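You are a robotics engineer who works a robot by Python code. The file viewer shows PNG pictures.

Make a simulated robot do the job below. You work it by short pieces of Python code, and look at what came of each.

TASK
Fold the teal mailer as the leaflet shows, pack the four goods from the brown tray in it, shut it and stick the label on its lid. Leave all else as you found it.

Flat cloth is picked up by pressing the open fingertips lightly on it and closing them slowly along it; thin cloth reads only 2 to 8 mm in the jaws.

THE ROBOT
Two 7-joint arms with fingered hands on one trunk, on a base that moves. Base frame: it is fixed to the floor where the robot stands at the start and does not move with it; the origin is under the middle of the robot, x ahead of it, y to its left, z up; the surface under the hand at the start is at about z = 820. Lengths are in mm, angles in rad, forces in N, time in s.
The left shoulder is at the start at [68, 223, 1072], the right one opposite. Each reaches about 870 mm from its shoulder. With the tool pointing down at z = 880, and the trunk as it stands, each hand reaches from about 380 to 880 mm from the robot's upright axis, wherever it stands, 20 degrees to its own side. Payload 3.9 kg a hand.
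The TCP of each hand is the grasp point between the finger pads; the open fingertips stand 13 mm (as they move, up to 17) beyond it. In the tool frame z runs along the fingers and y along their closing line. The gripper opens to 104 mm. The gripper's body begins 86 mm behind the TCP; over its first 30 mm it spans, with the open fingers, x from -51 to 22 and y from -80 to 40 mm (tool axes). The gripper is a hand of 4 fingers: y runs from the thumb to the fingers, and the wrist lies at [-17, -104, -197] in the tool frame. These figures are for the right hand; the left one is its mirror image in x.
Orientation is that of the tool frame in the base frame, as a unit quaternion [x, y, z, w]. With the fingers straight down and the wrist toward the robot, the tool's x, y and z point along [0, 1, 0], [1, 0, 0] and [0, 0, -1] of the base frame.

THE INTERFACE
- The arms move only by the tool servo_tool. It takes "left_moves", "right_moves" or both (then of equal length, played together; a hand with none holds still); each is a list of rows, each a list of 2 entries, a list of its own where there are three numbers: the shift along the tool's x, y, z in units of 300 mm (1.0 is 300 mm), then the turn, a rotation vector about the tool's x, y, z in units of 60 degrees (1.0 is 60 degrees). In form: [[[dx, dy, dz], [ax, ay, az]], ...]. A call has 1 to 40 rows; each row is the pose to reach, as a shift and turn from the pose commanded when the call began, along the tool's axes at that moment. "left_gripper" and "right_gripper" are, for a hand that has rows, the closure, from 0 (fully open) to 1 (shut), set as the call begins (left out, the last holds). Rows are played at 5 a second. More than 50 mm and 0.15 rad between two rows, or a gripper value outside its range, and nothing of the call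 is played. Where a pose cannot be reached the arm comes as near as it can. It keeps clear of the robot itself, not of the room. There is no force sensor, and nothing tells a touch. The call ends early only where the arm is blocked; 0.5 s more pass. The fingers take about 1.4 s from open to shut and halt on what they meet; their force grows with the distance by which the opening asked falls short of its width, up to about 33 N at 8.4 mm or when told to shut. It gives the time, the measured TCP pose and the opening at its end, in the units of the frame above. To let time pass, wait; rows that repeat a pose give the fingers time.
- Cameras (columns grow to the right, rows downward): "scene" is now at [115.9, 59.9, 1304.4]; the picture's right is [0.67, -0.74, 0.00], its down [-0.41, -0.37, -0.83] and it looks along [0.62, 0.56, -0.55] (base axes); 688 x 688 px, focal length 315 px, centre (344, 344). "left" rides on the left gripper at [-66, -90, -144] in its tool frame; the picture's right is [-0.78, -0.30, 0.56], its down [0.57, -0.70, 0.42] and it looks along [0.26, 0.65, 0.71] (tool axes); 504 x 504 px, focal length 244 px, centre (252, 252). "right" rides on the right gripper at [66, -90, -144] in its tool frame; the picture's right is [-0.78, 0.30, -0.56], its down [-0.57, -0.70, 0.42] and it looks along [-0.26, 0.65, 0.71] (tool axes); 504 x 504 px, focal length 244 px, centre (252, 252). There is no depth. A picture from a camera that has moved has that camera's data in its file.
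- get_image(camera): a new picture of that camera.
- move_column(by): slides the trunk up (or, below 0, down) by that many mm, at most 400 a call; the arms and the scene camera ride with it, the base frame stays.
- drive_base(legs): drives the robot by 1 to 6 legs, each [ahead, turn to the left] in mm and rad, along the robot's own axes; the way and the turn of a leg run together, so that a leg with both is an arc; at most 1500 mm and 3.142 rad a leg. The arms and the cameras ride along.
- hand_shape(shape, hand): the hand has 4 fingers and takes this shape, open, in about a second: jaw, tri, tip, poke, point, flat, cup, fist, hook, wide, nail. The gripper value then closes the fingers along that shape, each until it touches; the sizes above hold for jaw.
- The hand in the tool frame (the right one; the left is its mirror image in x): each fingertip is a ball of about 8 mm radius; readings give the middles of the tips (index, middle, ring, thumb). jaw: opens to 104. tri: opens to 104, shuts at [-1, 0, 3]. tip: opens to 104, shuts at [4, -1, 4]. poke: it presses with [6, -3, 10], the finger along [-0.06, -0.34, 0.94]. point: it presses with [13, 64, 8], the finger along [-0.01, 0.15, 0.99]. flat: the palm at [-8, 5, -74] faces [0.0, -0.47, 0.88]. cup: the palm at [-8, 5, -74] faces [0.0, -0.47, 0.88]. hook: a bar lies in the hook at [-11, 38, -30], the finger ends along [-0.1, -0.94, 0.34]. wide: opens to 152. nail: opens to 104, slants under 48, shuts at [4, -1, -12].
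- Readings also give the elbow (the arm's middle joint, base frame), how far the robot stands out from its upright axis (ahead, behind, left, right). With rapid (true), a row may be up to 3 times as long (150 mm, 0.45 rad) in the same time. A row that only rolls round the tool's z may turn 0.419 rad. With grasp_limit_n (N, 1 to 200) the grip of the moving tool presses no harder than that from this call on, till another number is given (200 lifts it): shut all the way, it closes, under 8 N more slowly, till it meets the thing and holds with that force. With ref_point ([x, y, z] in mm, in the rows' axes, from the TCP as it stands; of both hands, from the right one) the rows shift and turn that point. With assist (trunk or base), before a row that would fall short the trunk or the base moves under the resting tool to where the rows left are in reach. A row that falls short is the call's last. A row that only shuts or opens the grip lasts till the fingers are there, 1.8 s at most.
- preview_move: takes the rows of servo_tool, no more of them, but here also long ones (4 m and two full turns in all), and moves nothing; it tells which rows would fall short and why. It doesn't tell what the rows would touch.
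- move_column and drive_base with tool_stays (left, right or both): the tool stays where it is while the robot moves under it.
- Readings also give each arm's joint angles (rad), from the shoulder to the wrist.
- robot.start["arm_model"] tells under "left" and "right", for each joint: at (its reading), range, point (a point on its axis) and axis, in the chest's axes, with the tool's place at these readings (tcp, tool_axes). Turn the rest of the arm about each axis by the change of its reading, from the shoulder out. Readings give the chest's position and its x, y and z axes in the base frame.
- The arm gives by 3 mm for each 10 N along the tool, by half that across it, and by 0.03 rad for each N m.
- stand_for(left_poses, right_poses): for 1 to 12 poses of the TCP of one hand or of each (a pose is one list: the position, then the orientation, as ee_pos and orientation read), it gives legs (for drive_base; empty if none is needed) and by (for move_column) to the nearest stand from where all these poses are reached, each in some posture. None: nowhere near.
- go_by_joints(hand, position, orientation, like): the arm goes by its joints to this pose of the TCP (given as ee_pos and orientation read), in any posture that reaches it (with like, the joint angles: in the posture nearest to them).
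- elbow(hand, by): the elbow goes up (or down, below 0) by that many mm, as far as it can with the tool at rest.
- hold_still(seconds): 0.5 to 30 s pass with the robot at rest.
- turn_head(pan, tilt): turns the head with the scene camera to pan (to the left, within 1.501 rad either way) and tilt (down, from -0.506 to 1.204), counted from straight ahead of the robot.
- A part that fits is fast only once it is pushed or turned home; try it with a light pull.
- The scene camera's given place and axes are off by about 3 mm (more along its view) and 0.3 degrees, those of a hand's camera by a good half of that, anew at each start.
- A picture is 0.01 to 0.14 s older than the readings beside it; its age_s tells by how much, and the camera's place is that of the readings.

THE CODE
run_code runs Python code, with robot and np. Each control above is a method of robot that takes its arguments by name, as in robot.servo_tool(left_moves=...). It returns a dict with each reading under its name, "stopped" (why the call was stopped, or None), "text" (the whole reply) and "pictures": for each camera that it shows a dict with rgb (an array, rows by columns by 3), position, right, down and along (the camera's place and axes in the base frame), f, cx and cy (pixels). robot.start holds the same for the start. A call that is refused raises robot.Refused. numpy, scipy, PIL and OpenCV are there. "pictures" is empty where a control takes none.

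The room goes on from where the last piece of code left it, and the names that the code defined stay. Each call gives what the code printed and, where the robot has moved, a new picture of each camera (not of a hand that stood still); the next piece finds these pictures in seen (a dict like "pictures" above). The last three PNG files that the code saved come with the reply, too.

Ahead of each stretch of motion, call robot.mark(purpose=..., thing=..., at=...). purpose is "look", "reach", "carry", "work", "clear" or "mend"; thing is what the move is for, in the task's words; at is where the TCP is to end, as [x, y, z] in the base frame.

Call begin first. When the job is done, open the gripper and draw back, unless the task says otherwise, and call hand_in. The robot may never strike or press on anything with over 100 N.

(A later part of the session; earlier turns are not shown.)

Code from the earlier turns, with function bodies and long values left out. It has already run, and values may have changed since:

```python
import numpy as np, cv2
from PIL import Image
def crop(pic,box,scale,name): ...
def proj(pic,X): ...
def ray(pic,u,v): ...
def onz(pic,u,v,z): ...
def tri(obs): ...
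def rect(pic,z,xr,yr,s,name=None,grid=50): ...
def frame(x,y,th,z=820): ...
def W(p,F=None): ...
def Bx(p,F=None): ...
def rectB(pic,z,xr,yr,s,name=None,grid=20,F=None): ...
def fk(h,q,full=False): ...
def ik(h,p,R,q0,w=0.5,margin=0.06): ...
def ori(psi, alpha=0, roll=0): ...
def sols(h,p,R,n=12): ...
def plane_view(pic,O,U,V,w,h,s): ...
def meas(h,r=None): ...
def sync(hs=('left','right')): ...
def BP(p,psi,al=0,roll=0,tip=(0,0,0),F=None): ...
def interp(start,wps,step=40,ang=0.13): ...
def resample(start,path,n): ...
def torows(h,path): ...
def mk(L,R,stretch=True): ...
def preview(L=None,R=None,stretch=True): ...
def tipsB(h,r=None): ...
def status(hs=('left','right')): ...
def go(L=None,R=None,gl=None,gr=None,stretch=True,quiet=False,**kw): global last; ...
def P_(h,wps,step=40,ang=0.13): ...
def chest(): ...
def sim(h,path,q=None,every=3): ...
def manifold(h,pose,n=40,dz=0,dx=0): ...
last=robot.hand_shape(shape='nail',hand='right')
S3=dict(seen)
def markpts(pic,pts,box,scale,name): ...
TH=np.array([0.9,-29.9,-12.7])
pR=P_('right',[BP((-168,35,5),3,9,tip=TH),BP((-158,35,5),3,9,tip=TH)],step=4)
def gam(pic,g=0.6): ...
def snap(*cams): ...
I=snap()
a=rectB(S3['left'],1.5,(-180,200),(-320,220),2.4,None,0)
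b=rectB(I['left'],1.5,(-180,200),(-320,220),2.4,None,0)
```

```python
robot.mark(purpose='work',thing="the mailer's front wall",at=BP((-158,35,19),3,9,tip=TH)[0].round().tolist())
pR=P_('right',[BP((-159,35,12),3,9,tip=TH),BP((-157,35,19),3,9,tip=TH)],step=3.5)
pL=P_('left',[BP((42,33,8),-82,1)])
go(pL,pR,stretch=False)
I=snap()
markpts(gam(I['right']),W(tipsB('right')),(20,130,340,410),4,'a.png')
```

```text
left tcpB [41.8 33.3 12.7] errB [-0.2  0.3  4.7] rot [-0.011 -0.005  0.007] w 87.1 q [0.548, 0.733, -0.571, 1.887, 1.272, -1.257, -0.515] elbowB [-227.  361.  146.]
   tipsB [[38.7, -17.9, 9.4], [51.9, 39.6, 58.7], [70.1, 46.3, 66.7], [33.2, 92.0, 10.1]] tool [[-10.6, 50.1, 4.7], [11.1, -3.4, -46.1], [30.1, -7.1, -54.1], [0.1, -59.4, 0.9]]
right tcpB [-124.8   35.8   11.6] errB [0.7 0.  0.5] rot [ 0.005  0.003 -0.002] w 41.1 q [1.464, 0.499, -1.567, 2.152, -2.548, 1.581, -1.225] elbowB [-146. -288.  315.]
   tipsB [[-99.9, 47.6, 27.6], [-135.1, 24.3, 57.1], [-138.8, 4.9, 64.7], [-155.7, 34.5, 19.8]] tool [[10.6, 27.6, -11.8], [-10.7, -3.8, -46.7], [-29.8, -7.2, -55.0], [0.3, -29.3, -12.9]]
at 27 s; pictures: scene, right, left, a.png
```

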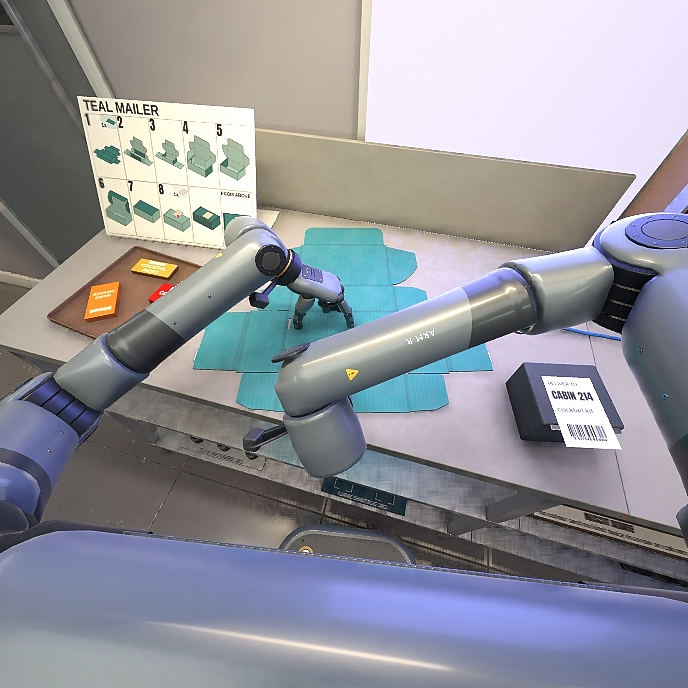

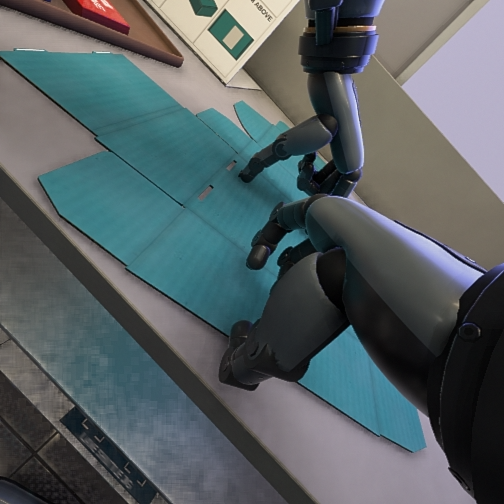

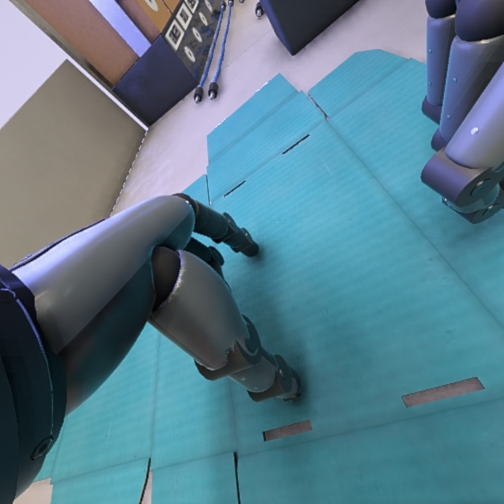

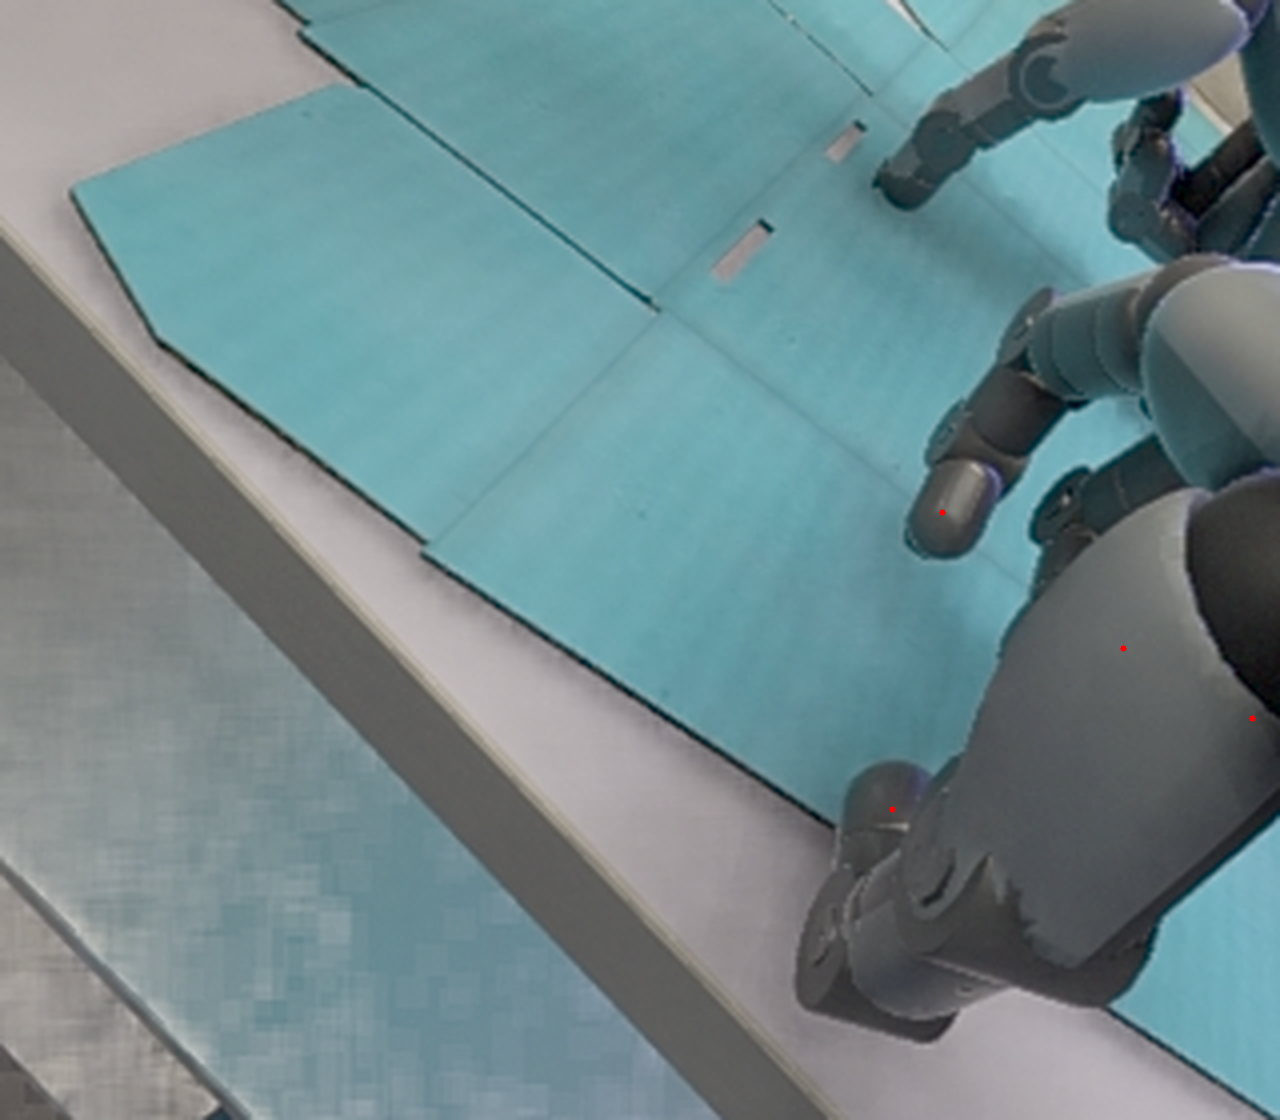

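```python
def zoom(pic,box,scale,name,pts=(),g=0.6,grid=10):
    im=markpts(gam(pic,g),pts,box,scale,None)
    if grid:
        for u in range(int(np.ceil(box[0]/grid)*grid),box[2],grid):
            x=int((u-box[0])*scale);cv2.line(im,(x,0),(x,8),(255,255,0),1);cv2.putText(im,str(u),(x-10,20),0,0.35,(255,255,0),1)
        for v in range(int(np.ceil(box[1]/grid)*grid),box[3],grid):
            y=int((v-box[1])*scale);cv2.line(im,(0,y),(8,y),(255,255,0),1);cv2.putText(im,str(v),(10,y+4),0,0.35,(255,255,0),1)
    if name: Image.fromarray(im).save(name)
    return im
def avg(cam,n=8):
    ps=[robot.get_image(camera=cam)['pictures'][cam] for i in range(n)]
    q=dict(ps[0]);q['rgb']=np.mean([p['rgb'] for p in ps],0).round().astype(np.uint8);return q
A=avg('right')
zoom(S3['left'],(220,300,320,420),9,'a.png')
zoom(S3['right'],(240,110,340,200),10,'b.png')
zoom(A,(210,195,320,400),6,'c.png')
```

```text
at 30 s; pictures: a.png, b.png, c.png
```

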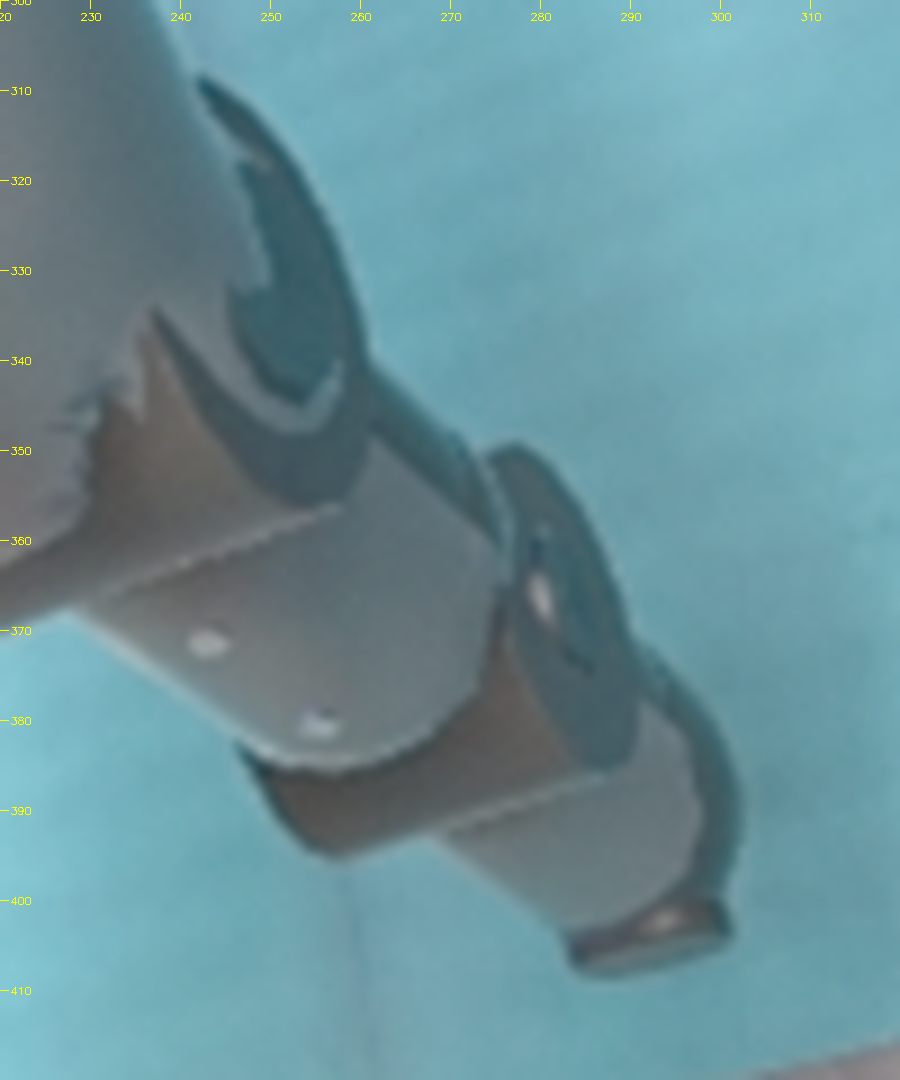

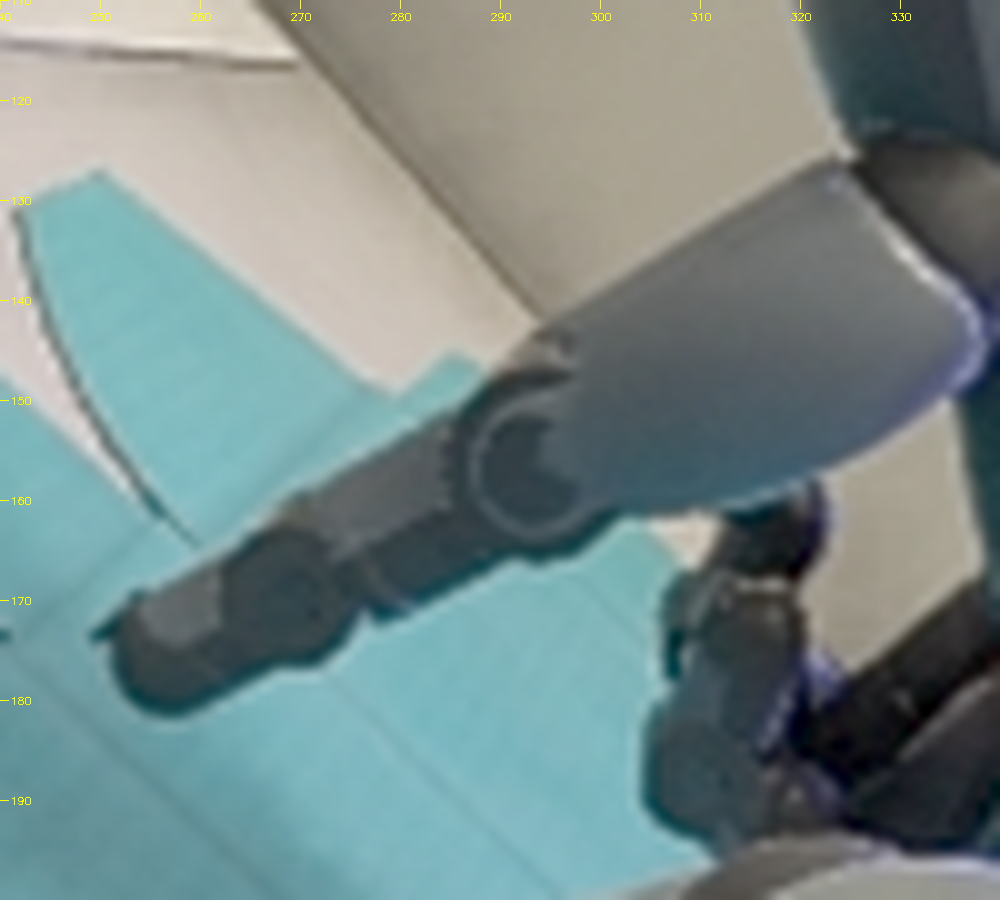

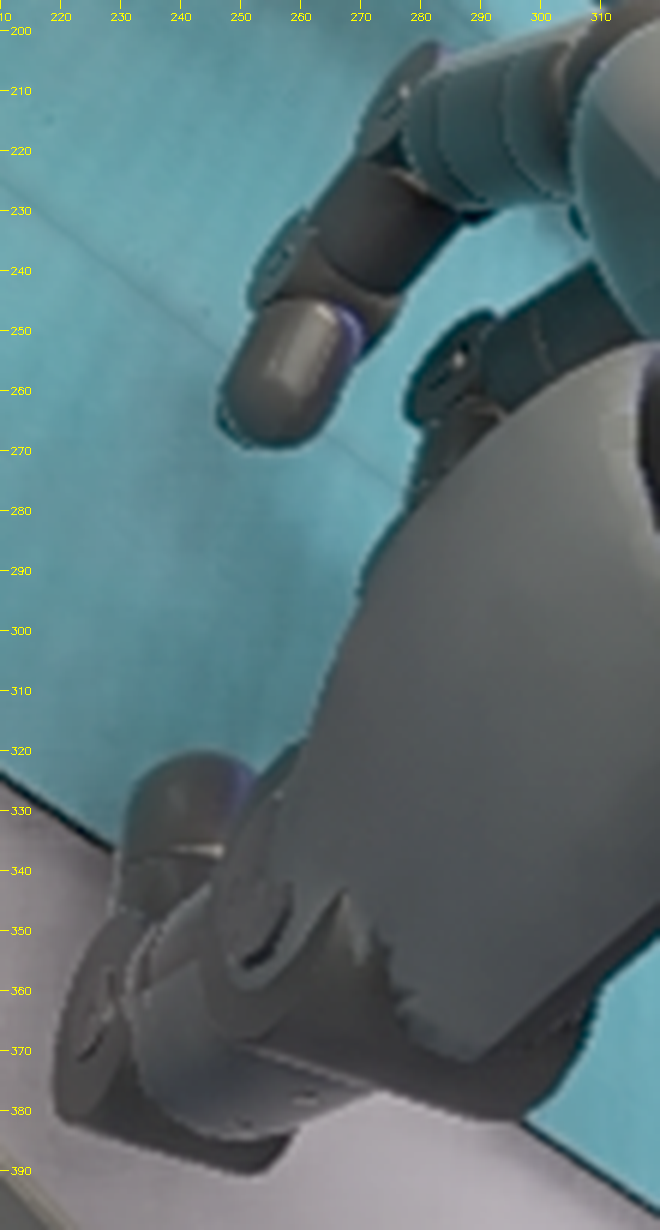

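```python
# left hand pose at S3
pl,Rl=BP((41.9-1,36.1-2,39.9),-82,0)
def toTool(X,p,R): return R.T@(X-p)
for nm,a,b in (('IPcap',(283,367),(268.5,169.8)),('MCPcap',(251,332),(293.5,156)),('nailtip',(293,405.5),(249.5,173.5)),('ball',(289,389),(257.5,175.5))):
    X,e=tri([(S3['left'],*a),(S3['right'],*b)]);print(nm,toTool(X,pl,Rl).round(1),e)
pr,Rr=meas('right')
for nm,uv in (('IPcap',(226,364)),('MCPcap',(252,343)),('tball',(242,332)),('DIPcap',(257.5,238.5)),('PIPcap',(277,212)),('iball',(256.5,260)),('inail',(248,267))):
    d=Rr.T@ray(A,*uv);o=toTool(A['position'],pr,Rr)
    print(nm,[(x,(o+d*(x-o[0])/d[0])[1:].round(1).tolist()) for x in ((0,2,4,10,12,14,16) if nm in('IPcap','MCPcap','tball') else (10,12,18,20,22))])
```

```text
IPcap [ -8.1 -54.1 -16.7] [array([-0.1, -0.2]), array([-0.1, -0.1])]
MCPcap [-14.  -43.7 -50.5] [array([-0.3, -0.5]), array([-0.2, -0.1])]
nailtip [  6.1 -68.    9.6] [array([-0.1, -0.2]), array([-0.1, -0.1])]
ball [  1.9 -59.7   2.8] [array([-0.8, -2. ]), array([-0.7, -0.4])]
IPcap [(0, [-48.1, -4.3]), (2, [-49.4, -8.6]), (4, [-50.7, -12.9]), (10, [-54.7, -25.9]), (12, [-56.0, -30.2]), (14, [-57.3, -34.5]), (16, [-58.6, -38.9])]
MCPcap [(0, [-38.6, -27.0]), (2, [-40.2, -30.6]), (4, [-41.8, -34.2]), (10, [-46.6, -45.1]), (12, [-48.2, -48.7]), (14, [-49.8, -52.3]), (16, [-51.4, -56.0])]
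tball [(0, [-28.4, -10.3]), (2, [-30.3, -14.4]), (4, [-32.2, -18.6]), (10, [-38.0, -31.0]), (12, [-39.9, -35.1]), (14, [-41.9, -39.2]), (16, [-43.8, -43.4])]
DIPcap [(10, [61.3, 3.5]), (12, [55.8, -1.9]), (18, [39.2, -18.1]), (20, [33.7, -23.4]), (22, [28.2, -28.8])]
PIPcap [(10, [83.7, -16.1]), (12, [77.4, -20.8]), (18, [58.4, -34.8]), (20, [52.1, -39.5]), (22, [45.7, -44.1])]
iball [(10, [25.4, -12.9]), (12, [21.2, -17.7]), (18, [8.6, -32.0]), (20, [4.3, -36.8]), (22, [0.1, -41.6])]
inail [(10, [23.8, -2.0]), (12, [19.7, -7.2]), (18, [7.2, -22.7]), (20, [3.0, -27.9]), (22, [-1.1, -33.1])]
at 30 s; pictures: none, as the robot has not moved
```

```python
robot.mark(purpose='mend',thing="the mailer's front wall",at=BP((-170,35,18),0,3,tip=TH)[0].round().tolist())
pR=P_('right',[BP((-168,35,20),0,4,tip=TH)],step=5)
pL=P_('left',[BP((42,33,9.5),-82,1)])
go(pL,pR,gr=0.45,stretch=False)
A=snap('right')['right']
zoom(A,(190,195,320,420),5,'c.png',W(tipsB('right')))
def fing(A,pts):
    pr,Rr=meas('right')
    for nm,uv,xs in pts:
        d=Rr.T@ray(A,*uv);o=toTool(A['position'],pr,Rr)
        print(nm,[(x,(o+d*(x-o[0])/d[0])[1:].round(1).tolist()) for x in xs])
```

```text
left tcpB [42.4 32.1 13.9] errB [ 0.4 -0.9  4.4] rot [-0.003 -0.003  0.005] w 86.4 q [0.552, 0.733, -0.572, 1.887, 1.272, -1.262, -0.511] elbowB [-227.  361.  145.]
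   tipsB [[38.2, -18.1, 9.8], [52.6, 38.0, 60.0], [70.9, 44.5, 67.9], [33.8, 87.6, 11.7]] tool [[-11.4, 49.0, 5.1], [11.1, -3.4, -46.1], [30.1, -7.1, -54.1], [-0.5, -56.2, 1.0]]
right tcpB [-139.5   34.     9.2] errB [-2.2 -0.1 -0.2] rot [ 0.003  0.004 -0.001] w 56.7 q [1.442, 0.501, -1.531, 2.135, -2.456, 1.592, -1.227] elbowB [-146. -291.  315.]
   tipsB [[-103.5, 43.5, 17.8], [-146.3, 23.2, 55.5], [-150.3, 4.1, 63.5], [-176.7, 34.3, 14.3]] tool [[9.6, 36.5, -6.2], [-10.7, -3.8, -46.7], [-29.8, -7.2, -55.0], [0.3, -36.8, -7.5]]
at 31 s; pictures: scene, right, c.png
```

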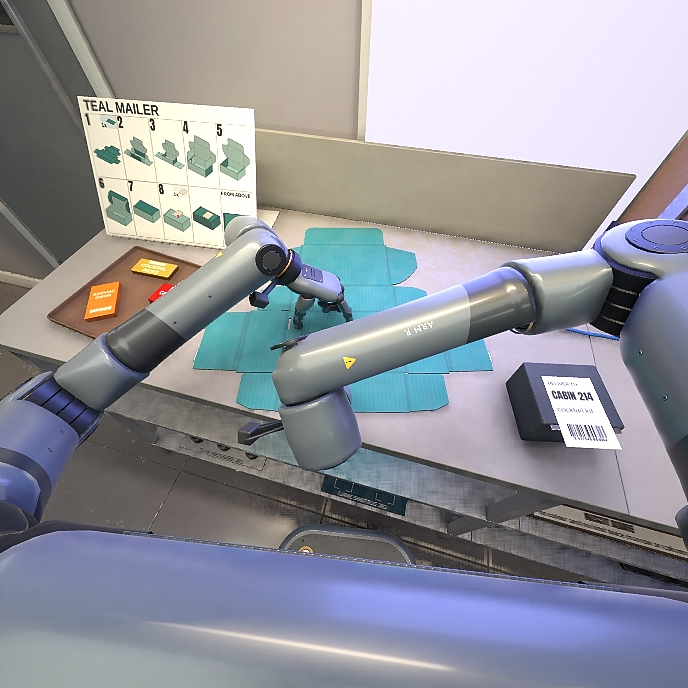

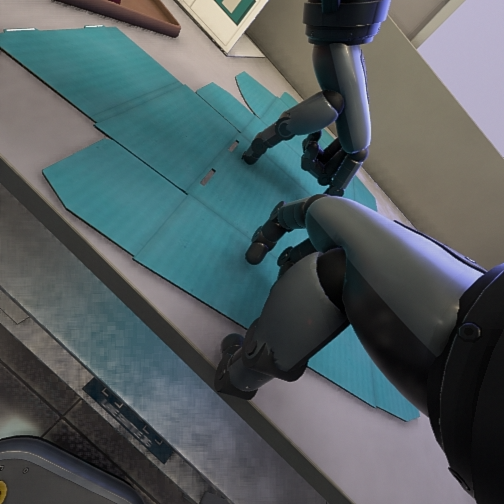

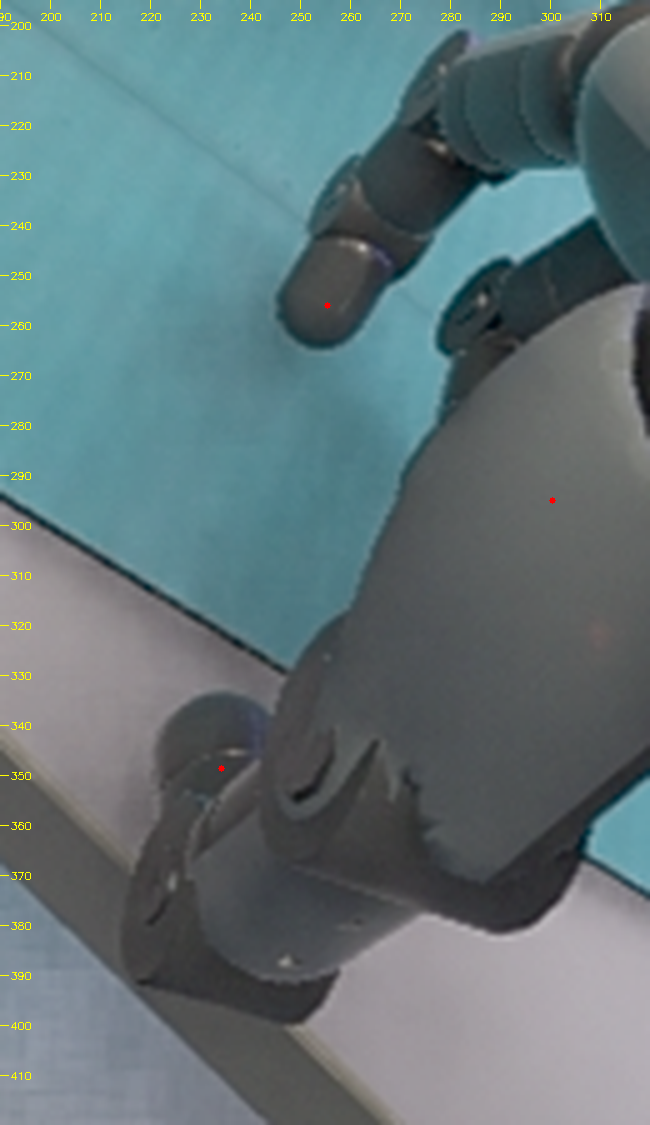

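```python
print([Bx(onz(A,u,v,822)).round(1) for u,v in ((190,293.5),(246,329),(302,366))])
TH=np.array([0.3,-36.8,-7.5])
robot.mark(purpose='work',thing="the mailer's front wall",at=BP((-157,35,7.5),0,3,tip=TH)[0].round().tolist())
go(None,P_('right',[BP((-170,35,7.5),0,3,tip=TH)],step=4))
go(None,P_('right',[BP((-156,35,7.5),0,3,tip=TH)],step=4))
A=snap('right')['right']
zoom(A,(120,195,320,420),5,'c.png',W(tipsB('right')))
print(last['left_ee_pos'],last['chest axes'])
```

```text
[array([-153.6,   72.6,    2. ]), array([-154.2,   24.4,    2. ]), array([-155.9,  -31.9,    2. ])]
right tcpB [-134.3   34.7    4.9] errB [-1.4  0.   3. ] rot [0.004 0.001 0.   ] w 56.6 q [1.435, 0.497, -1.536, 2.107, -2.452, 1.566, -1.243] elbowB [-146. -290.  308.]
   tipsB [[-99.3, 44.4, 12.9], [-140.5, 23.8, 51.3], [-144.3, 4.7, 59.3], [-171.4, 35.0, 10.5]] tool [[9.7, 35.3, -6.2], [-10.7, -3.8, -46.7], [-29.8, -7.2, -55.0], [0.3, -36.8, -7.5]]
right tcpB [-121.2   35.4    4.2] errB [-2.3  0.7  2.3] rot [ 0.006  0.008 -0.001] w 57.3 q [1.438, 0.515, -1.531, 2.079, -2.438, 1.531, -1.272] elbowB [-151. -295.  312.]
   tipsB [[-86.2, 45.0, 12.0], [-127.1, 24.4, 50.6], [-130.9, 5.2, 58.6], [-159.4, 34.9, 9.9]] tool [[9.7, 35.3, -6.2], [-10.7, -3.8, -46.7], [-29.8, -7.2, -55.0], [-0.5, -37.9, -7.4]]
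[724.9, 484.8, 833.9] [[0.9962, 0.0866, 0.0012], [-0.0866, 0.9962, 0.0], [-0.0012, -0.0001, 1.0]]
at 33 s; pictures: scene, right, c.png
```

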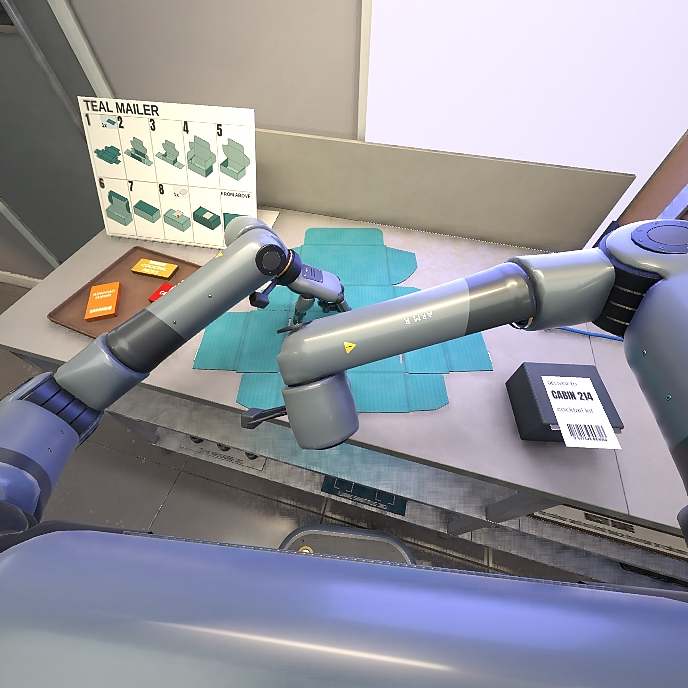

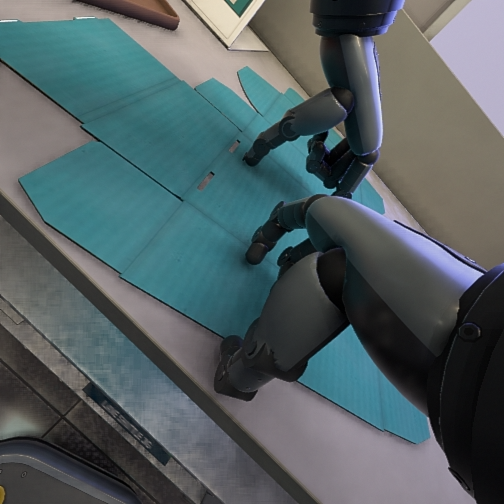

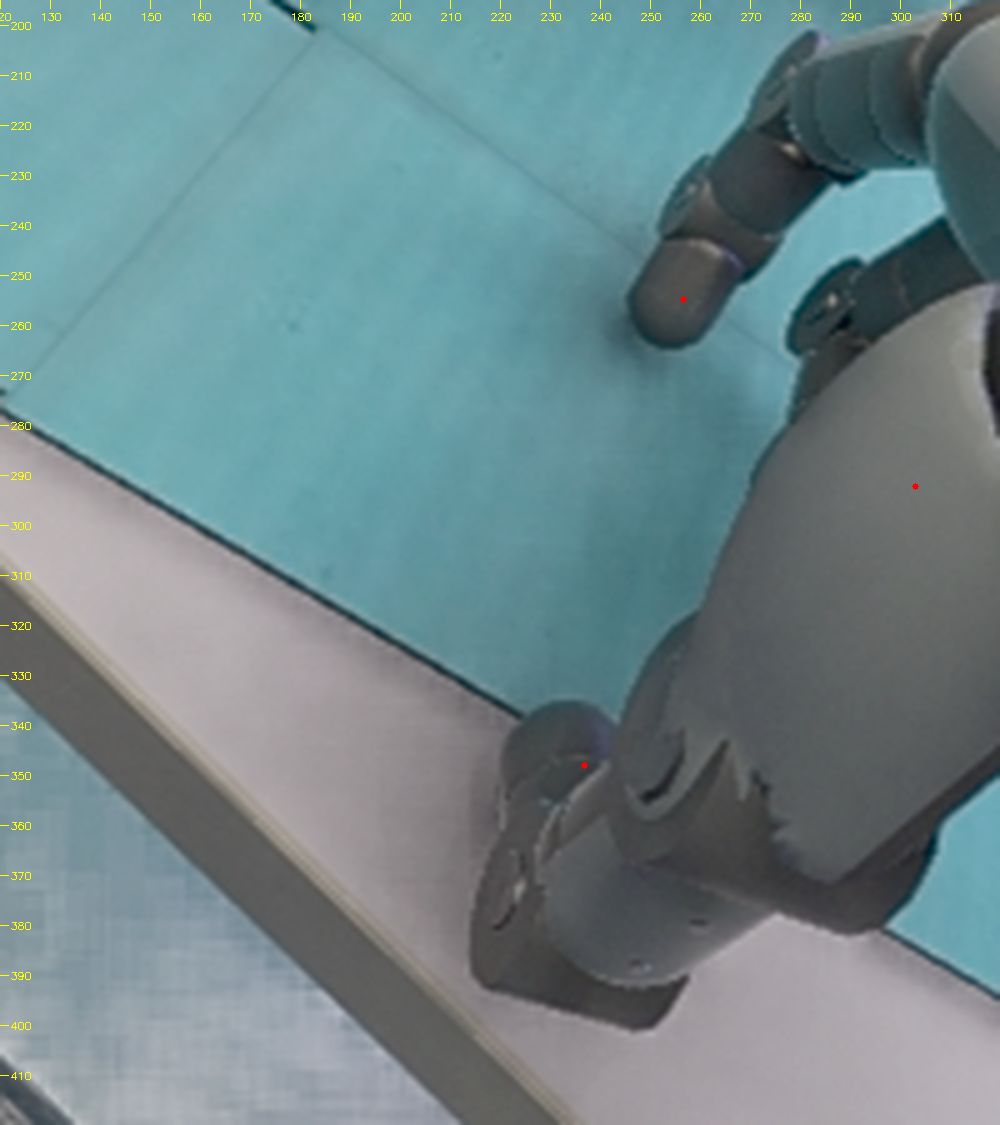

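```python
robot.mark(purpose='work',thing="the mailer's front wall",at=BP((-154.5,35,22),0,6,tip=TH)[0].round().tolist())
go(None,P_('right',[BP((-153.5,35,8),0,4,tip=TH),BP((-155,35,13),0,5,tip=TH),BP((-154.5,35,22),0,6,tip=TH)],step=3))
A=snap('right')['right']
zoom(A,(0,130,320,420),4,'c.png',W(tipsB('right')))
print(last['left_ee_pos'],last['chest axes'])
```

```text
right tcpB [-118.6   34.6   19.9] errB [-1.4 -0.1  1.5] rot [0.001 0.001 0.002] w 57.2 q [1.47, 0.511, -1.525, 2.108, -2.461, 1.574, -1.25] elbowB [-148. -289.  320.]
   tipsB [[-84.1, 44.4, 29.7], [-127.2, 23.9, 65.9], [-131.4, 4.7, 73.8], [-156.3, 35.2, 23.3]] tool [[9.7, 35.3, -6.2], [-10.7, -3.8, -46.7], [-29.8, -7.2, -55.0], [0.7, -37.2, -7.3]]
[725.0, 484.7, 833.9] [[0.9963, 0.0865, 0.0007], [-0.0865, 0.9963, 0.0], [-0.0007, 0.0, 1.0]]
at 35 s; pictures: scene, right, c.png
```

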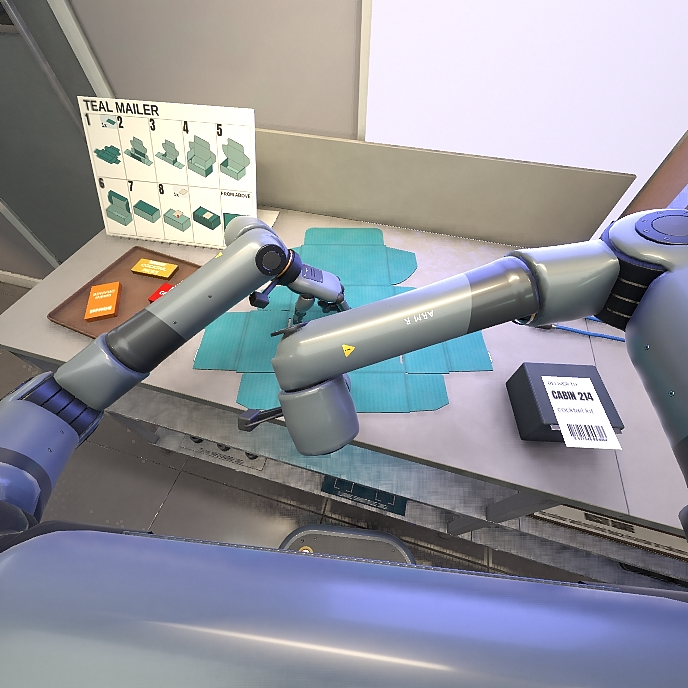

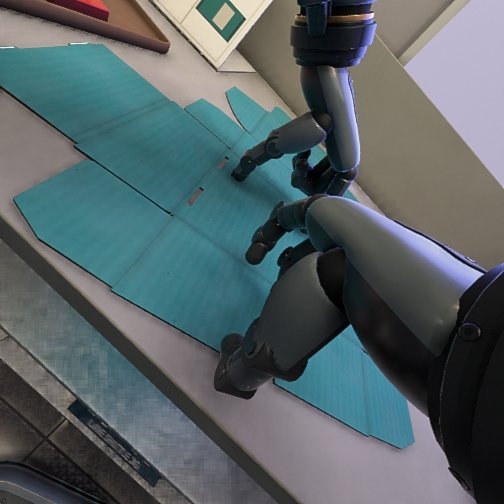

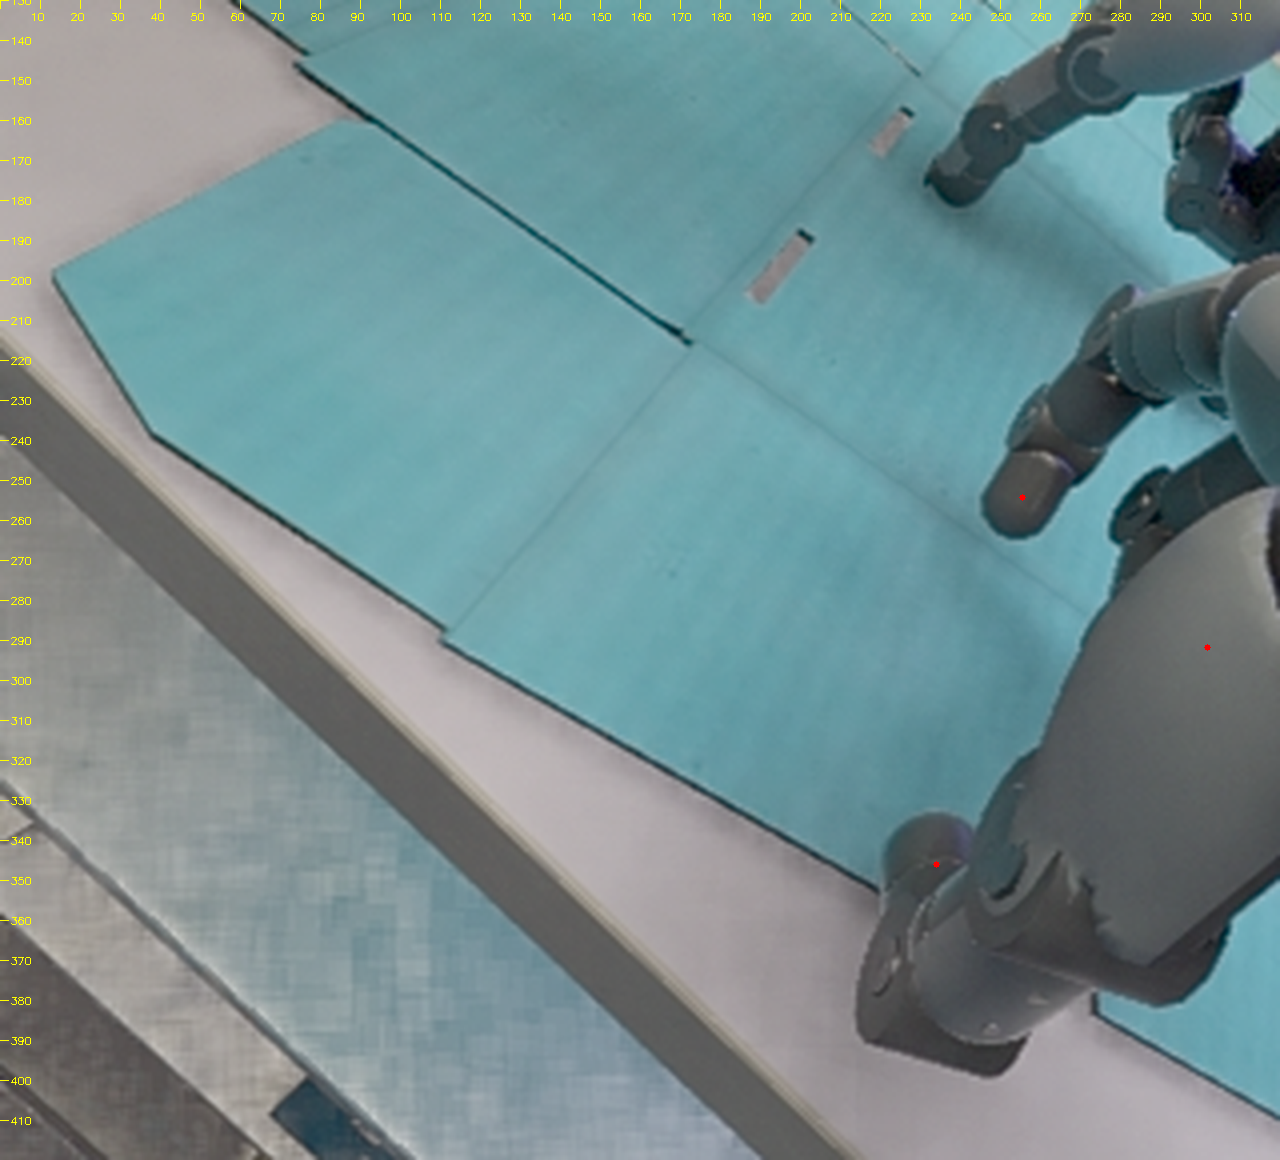

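```python
print([Bx(onz(A,u,v,822)).round(1) for u,v in ((110.5,289.5),(170,322.5),(219,351),(275,382),(320,408.5))])
I=snap()
rectB(I['left'],2,(-180,200),(-320,220),2.4,'b.png',10)
zoom(I['left'],(384,20,504,260),5,'a.png',W(tipsB('right')))
status()
```

```text
[array([-154.2,  113.1,    2. ]), array([-153.7,   73. ,    2. ]), array([-153.9,   34.6,    2. ]), array([-153.3,  -15.6,    2. ]), array([-153.8,  -62.5,    2. ])]
left tcpB [42.4 32.  13.9] errB [ 0.4 -1.   4.4] rot [-0.003 -0.001  0.005] w 86.4 q [0.552, 0.733, -0.572, 1.887, 1.272, -1.264, -0.513] elbowB [-227.  361.  145.]
   tipsB [[38.2, -18.2, 9.8], [52.7, 37.9, 59.9], [70.9, 44.4, 67.9], [33.8, 87.5, 11.8]] tool [[-11.4, 49.0, 5.1], [11.1, -3.4, -46.1], [30.1, -7.1, -54.1], [-0.5, -56.2, 1.0]]
right tcpB [-118.6   34.6   19.9] errB [-1.4 -0.1  1.5] rot [0.001 0.001 0.002] w 57.2 q [1.47, 0.511, -1.525, 2.108, -2.461, 1.574, -1.25] elbowB [-148. -289.  320.]
   tipsB [[-84.1, 44.4, 29.7], [-127.2, 23.9, 65.9], [-131.4, 4.7, 73.8], [-156.3, 35.2, 23.3]] tool [[9.7, 35.3, -6.2], [-10.7, -3.8, -46.7], [-29.8, -7.2, -55.0], [0.7, -37.2, -7.3]]
at 37 s; pictures: b.png, a.png
```

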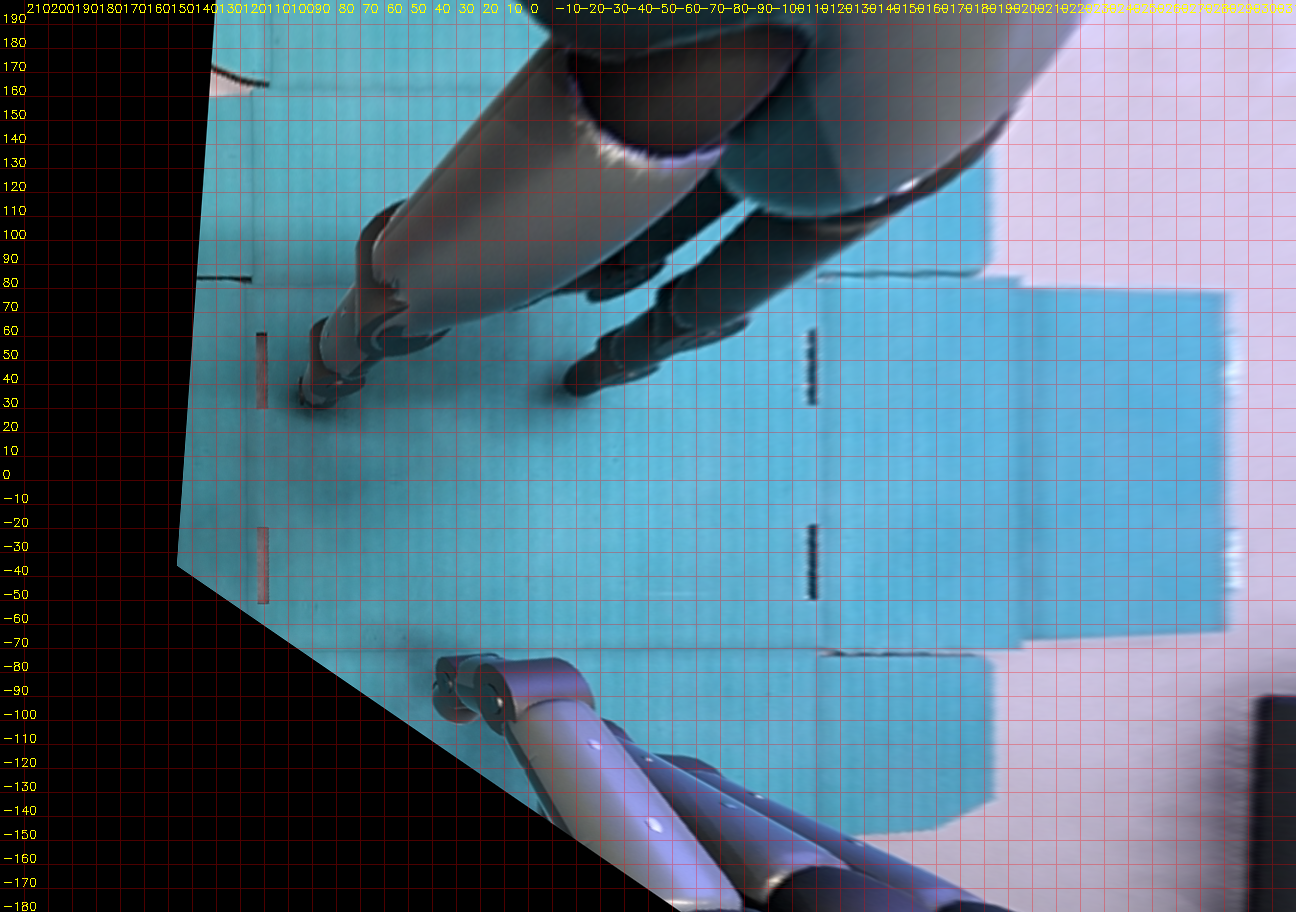

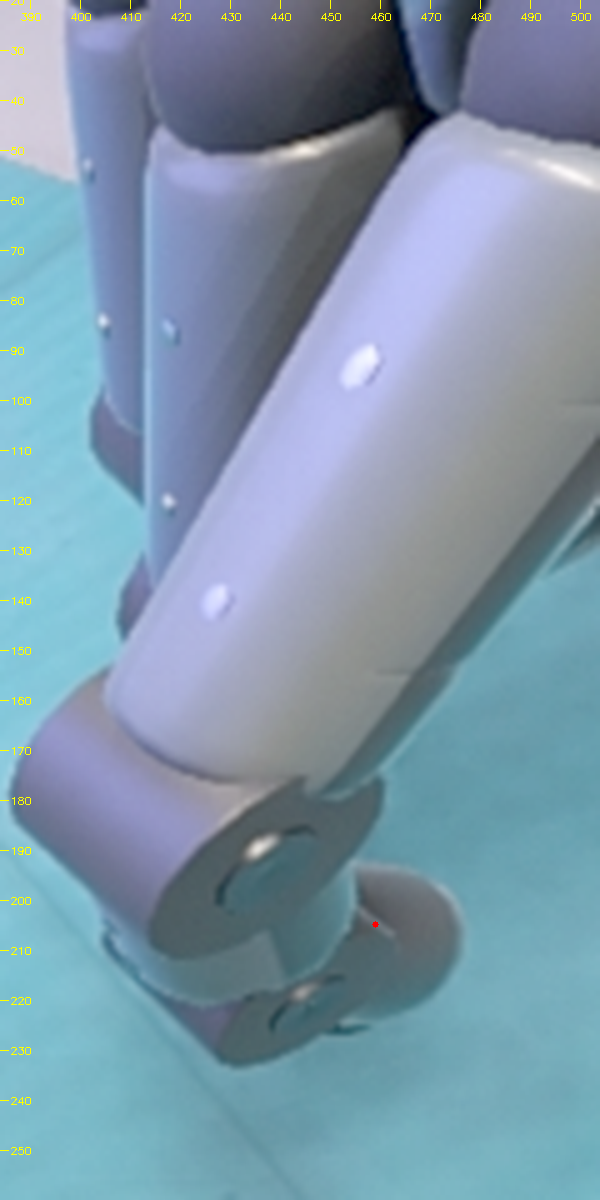

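```python
robot.mark(purpose='mend',thing="the mailer's front wall",at=BP((-148,35,5),0,6,tip=TH)[0].round().tolist())
go(None,P_('right',[BP((-164,35,18),0,6,tip=TH)],step=4),gr=0.42)
TH=np.array(last['right_fingertips'][3])
go(None,P_('right',[BP((-165,35,5.5),0,6,tip=TH)],step=4))
go(None,P_('right',[BP((-147,35,5.5),0,6,tip=TH)],step=3))
A=snap('right')['right']
zoom(A,(0,130,320,420),4,'c.png',W(tipsB('right')))
print(last['left_ee_pos'],last['chest axes'])
```

```text
right tcpB [-127.7   35.8   15. ] errB [-1.1  1.1  0.6] rot [0.002 0.002 0.002] w 60.1 q [1.464, 0.497, -1.538, 2.126, -2.473, 1.593, -1.223] elbowB [-147. -291.  316.]
   tipsB [[-91.7, 45.3, 21.9], [-136.2, 25.0, 61.0], [-140.4, 5.8, 68.9], [-166.9, 36.8, 16.4]] tool [[9.5, 36.5, -3.2], [-10.7, -3.8, -46.7], [-29.8, -7.2, -55.0], [1.1, -38.9, -5.4]]
right tcpB [-126.2   33.4    9.1] errB [-0.4 -0.5  4.9] rot [0.003 0.008 0.002] w 60.1 q [1.442, 0.499, -1.538, 2.117, -2.489, 1.585, -1.236] elbowB [-148. -292.  309.]
   tipsB [[-90.2, 42.9, 15.8], [-134.5, 22.6, 55.2], [-138.6, 3.4, 63.1], [-165.0, 33.0, 11.0]] tool [[9.5, 36.5, -3.2], [-10.7, -3.8, -46.7], [-29.8, -7.2, -55.0], [-0.3, -38.5, -5.6]]
right tcpB [-114.3   35.4    8.6] errB [-6.5  1.5  4.4] rot [0.004 0.019 0.007] w 61.3 q [1.447, 0.517, -1.531, 2.084, -2.468, 1.539, -1.272] elbowB [-150. -294.  314.]
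   tipsB [[-78.2, 45.1, 14.9], [-122.0, 24.5, 54.8], [-125.9, 5.3, 62.7], [-154.6, 35.0, 10.1]] tool [[9.5, 36.5, -3.2], [-10.7, -3.8, -46.7], [-29.8, -7.2, -55.0], [-0.1, -40.1, -4.9]]
[724.5, 485.8, 833.8] [[0.9963, 0.0864, 0.0024], [-0.0864, 0.9963, 0.0005], [-0.0023, -0.0007, 1.0]]
at 42 s; pictures: scene, right, c.png
```

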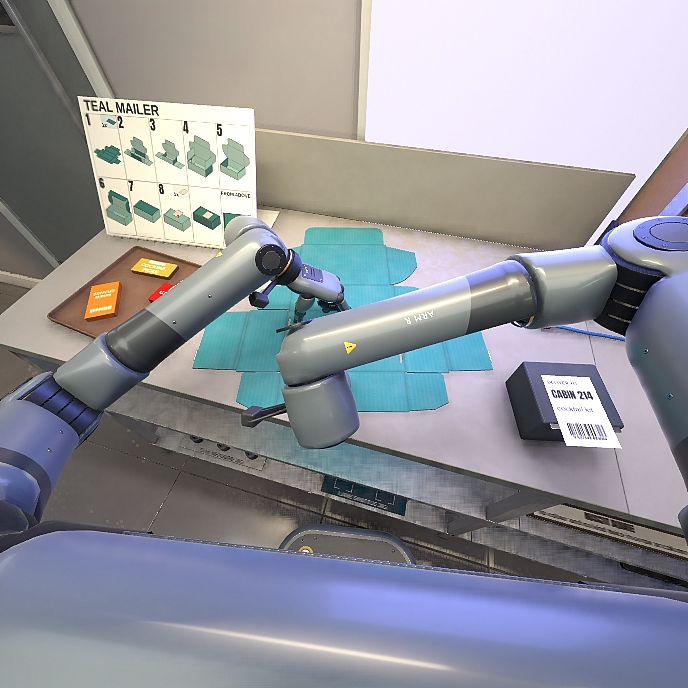

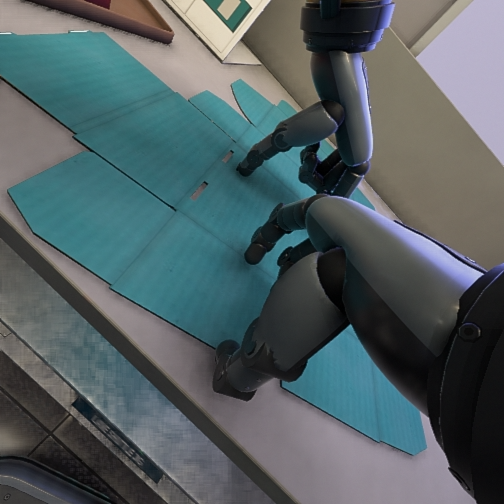

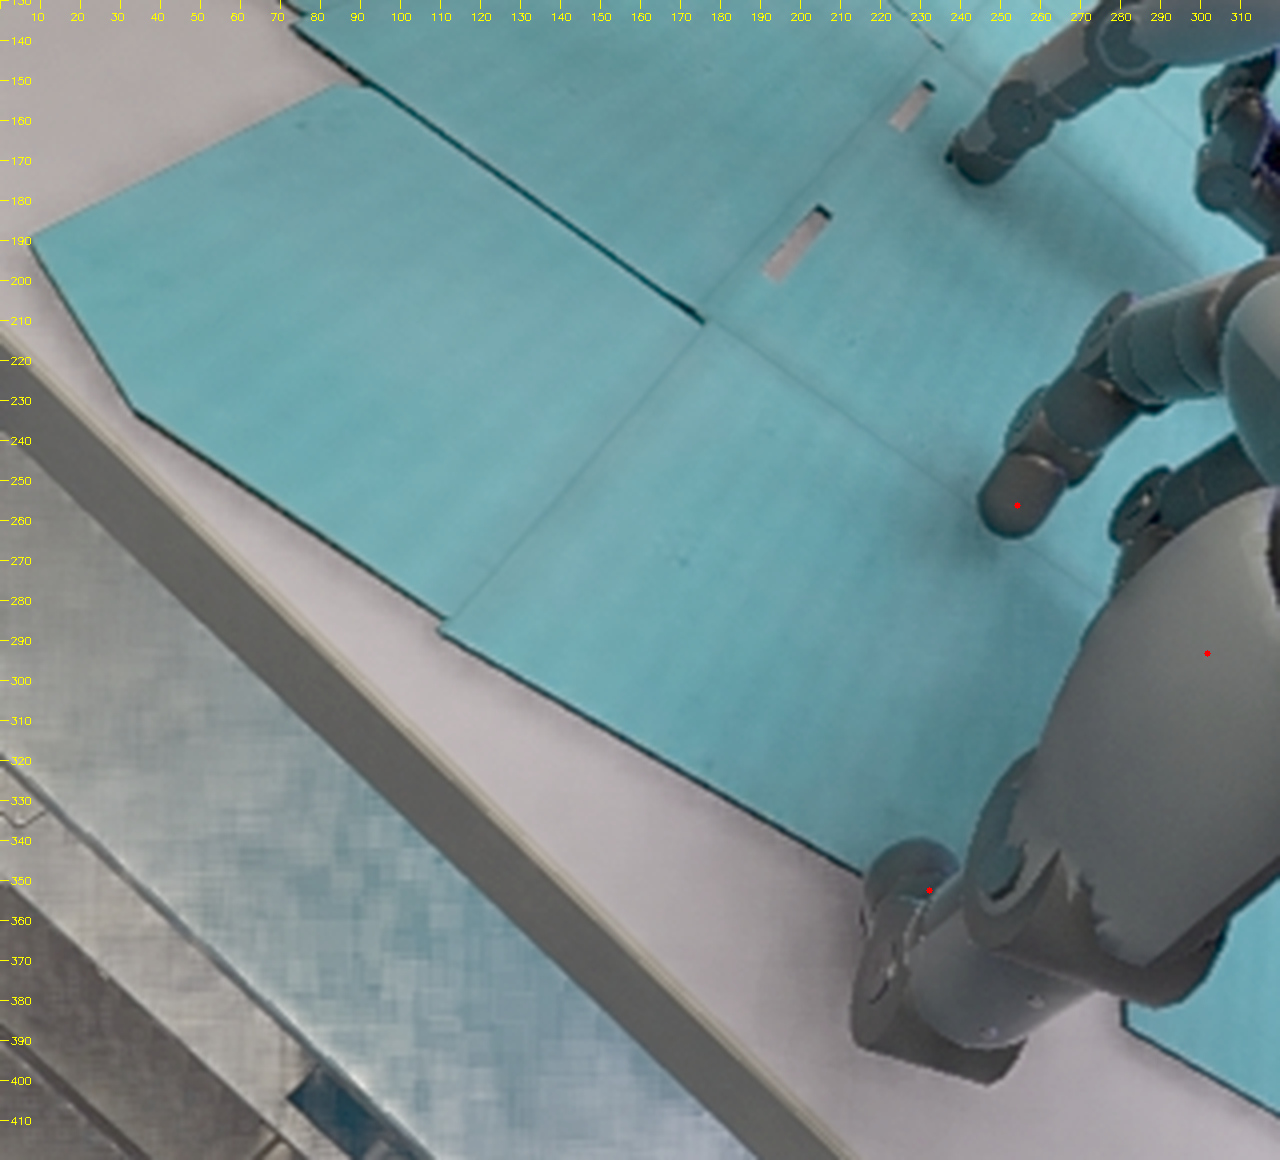

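```python
print([Bx(onz(A,u,v,822)).round(1) for u,v in ((110,287),(170,322),(214,347.5),(281,385.5),(320,408.5))])
print('crease corner',Bx(onz(A,176,210,822)))
I2=snap()
a=rectB(I['left'],2,(-180,200),(-320,220),2.4,None,0);b=rectB(I2['left'],2,(-180,200),(-320,220),2.4,None,0)
Image.fromarray(np.dstack([a[...,1],b[...,1],b[...,1]])).save('b.png')
```

```text
[array([-153.9,  115.3,    2. ]), array([-154. ,   76.5,    2. ]), array([-154. ,   44.4,    2. ]), array([-153.5,  -12.2,    2. ]), array([-153.8,  -50.5,    2. ])]
crease corner [-74.92878288 116.00643112   2.        ]
at 44 s; pictures: b.png
```

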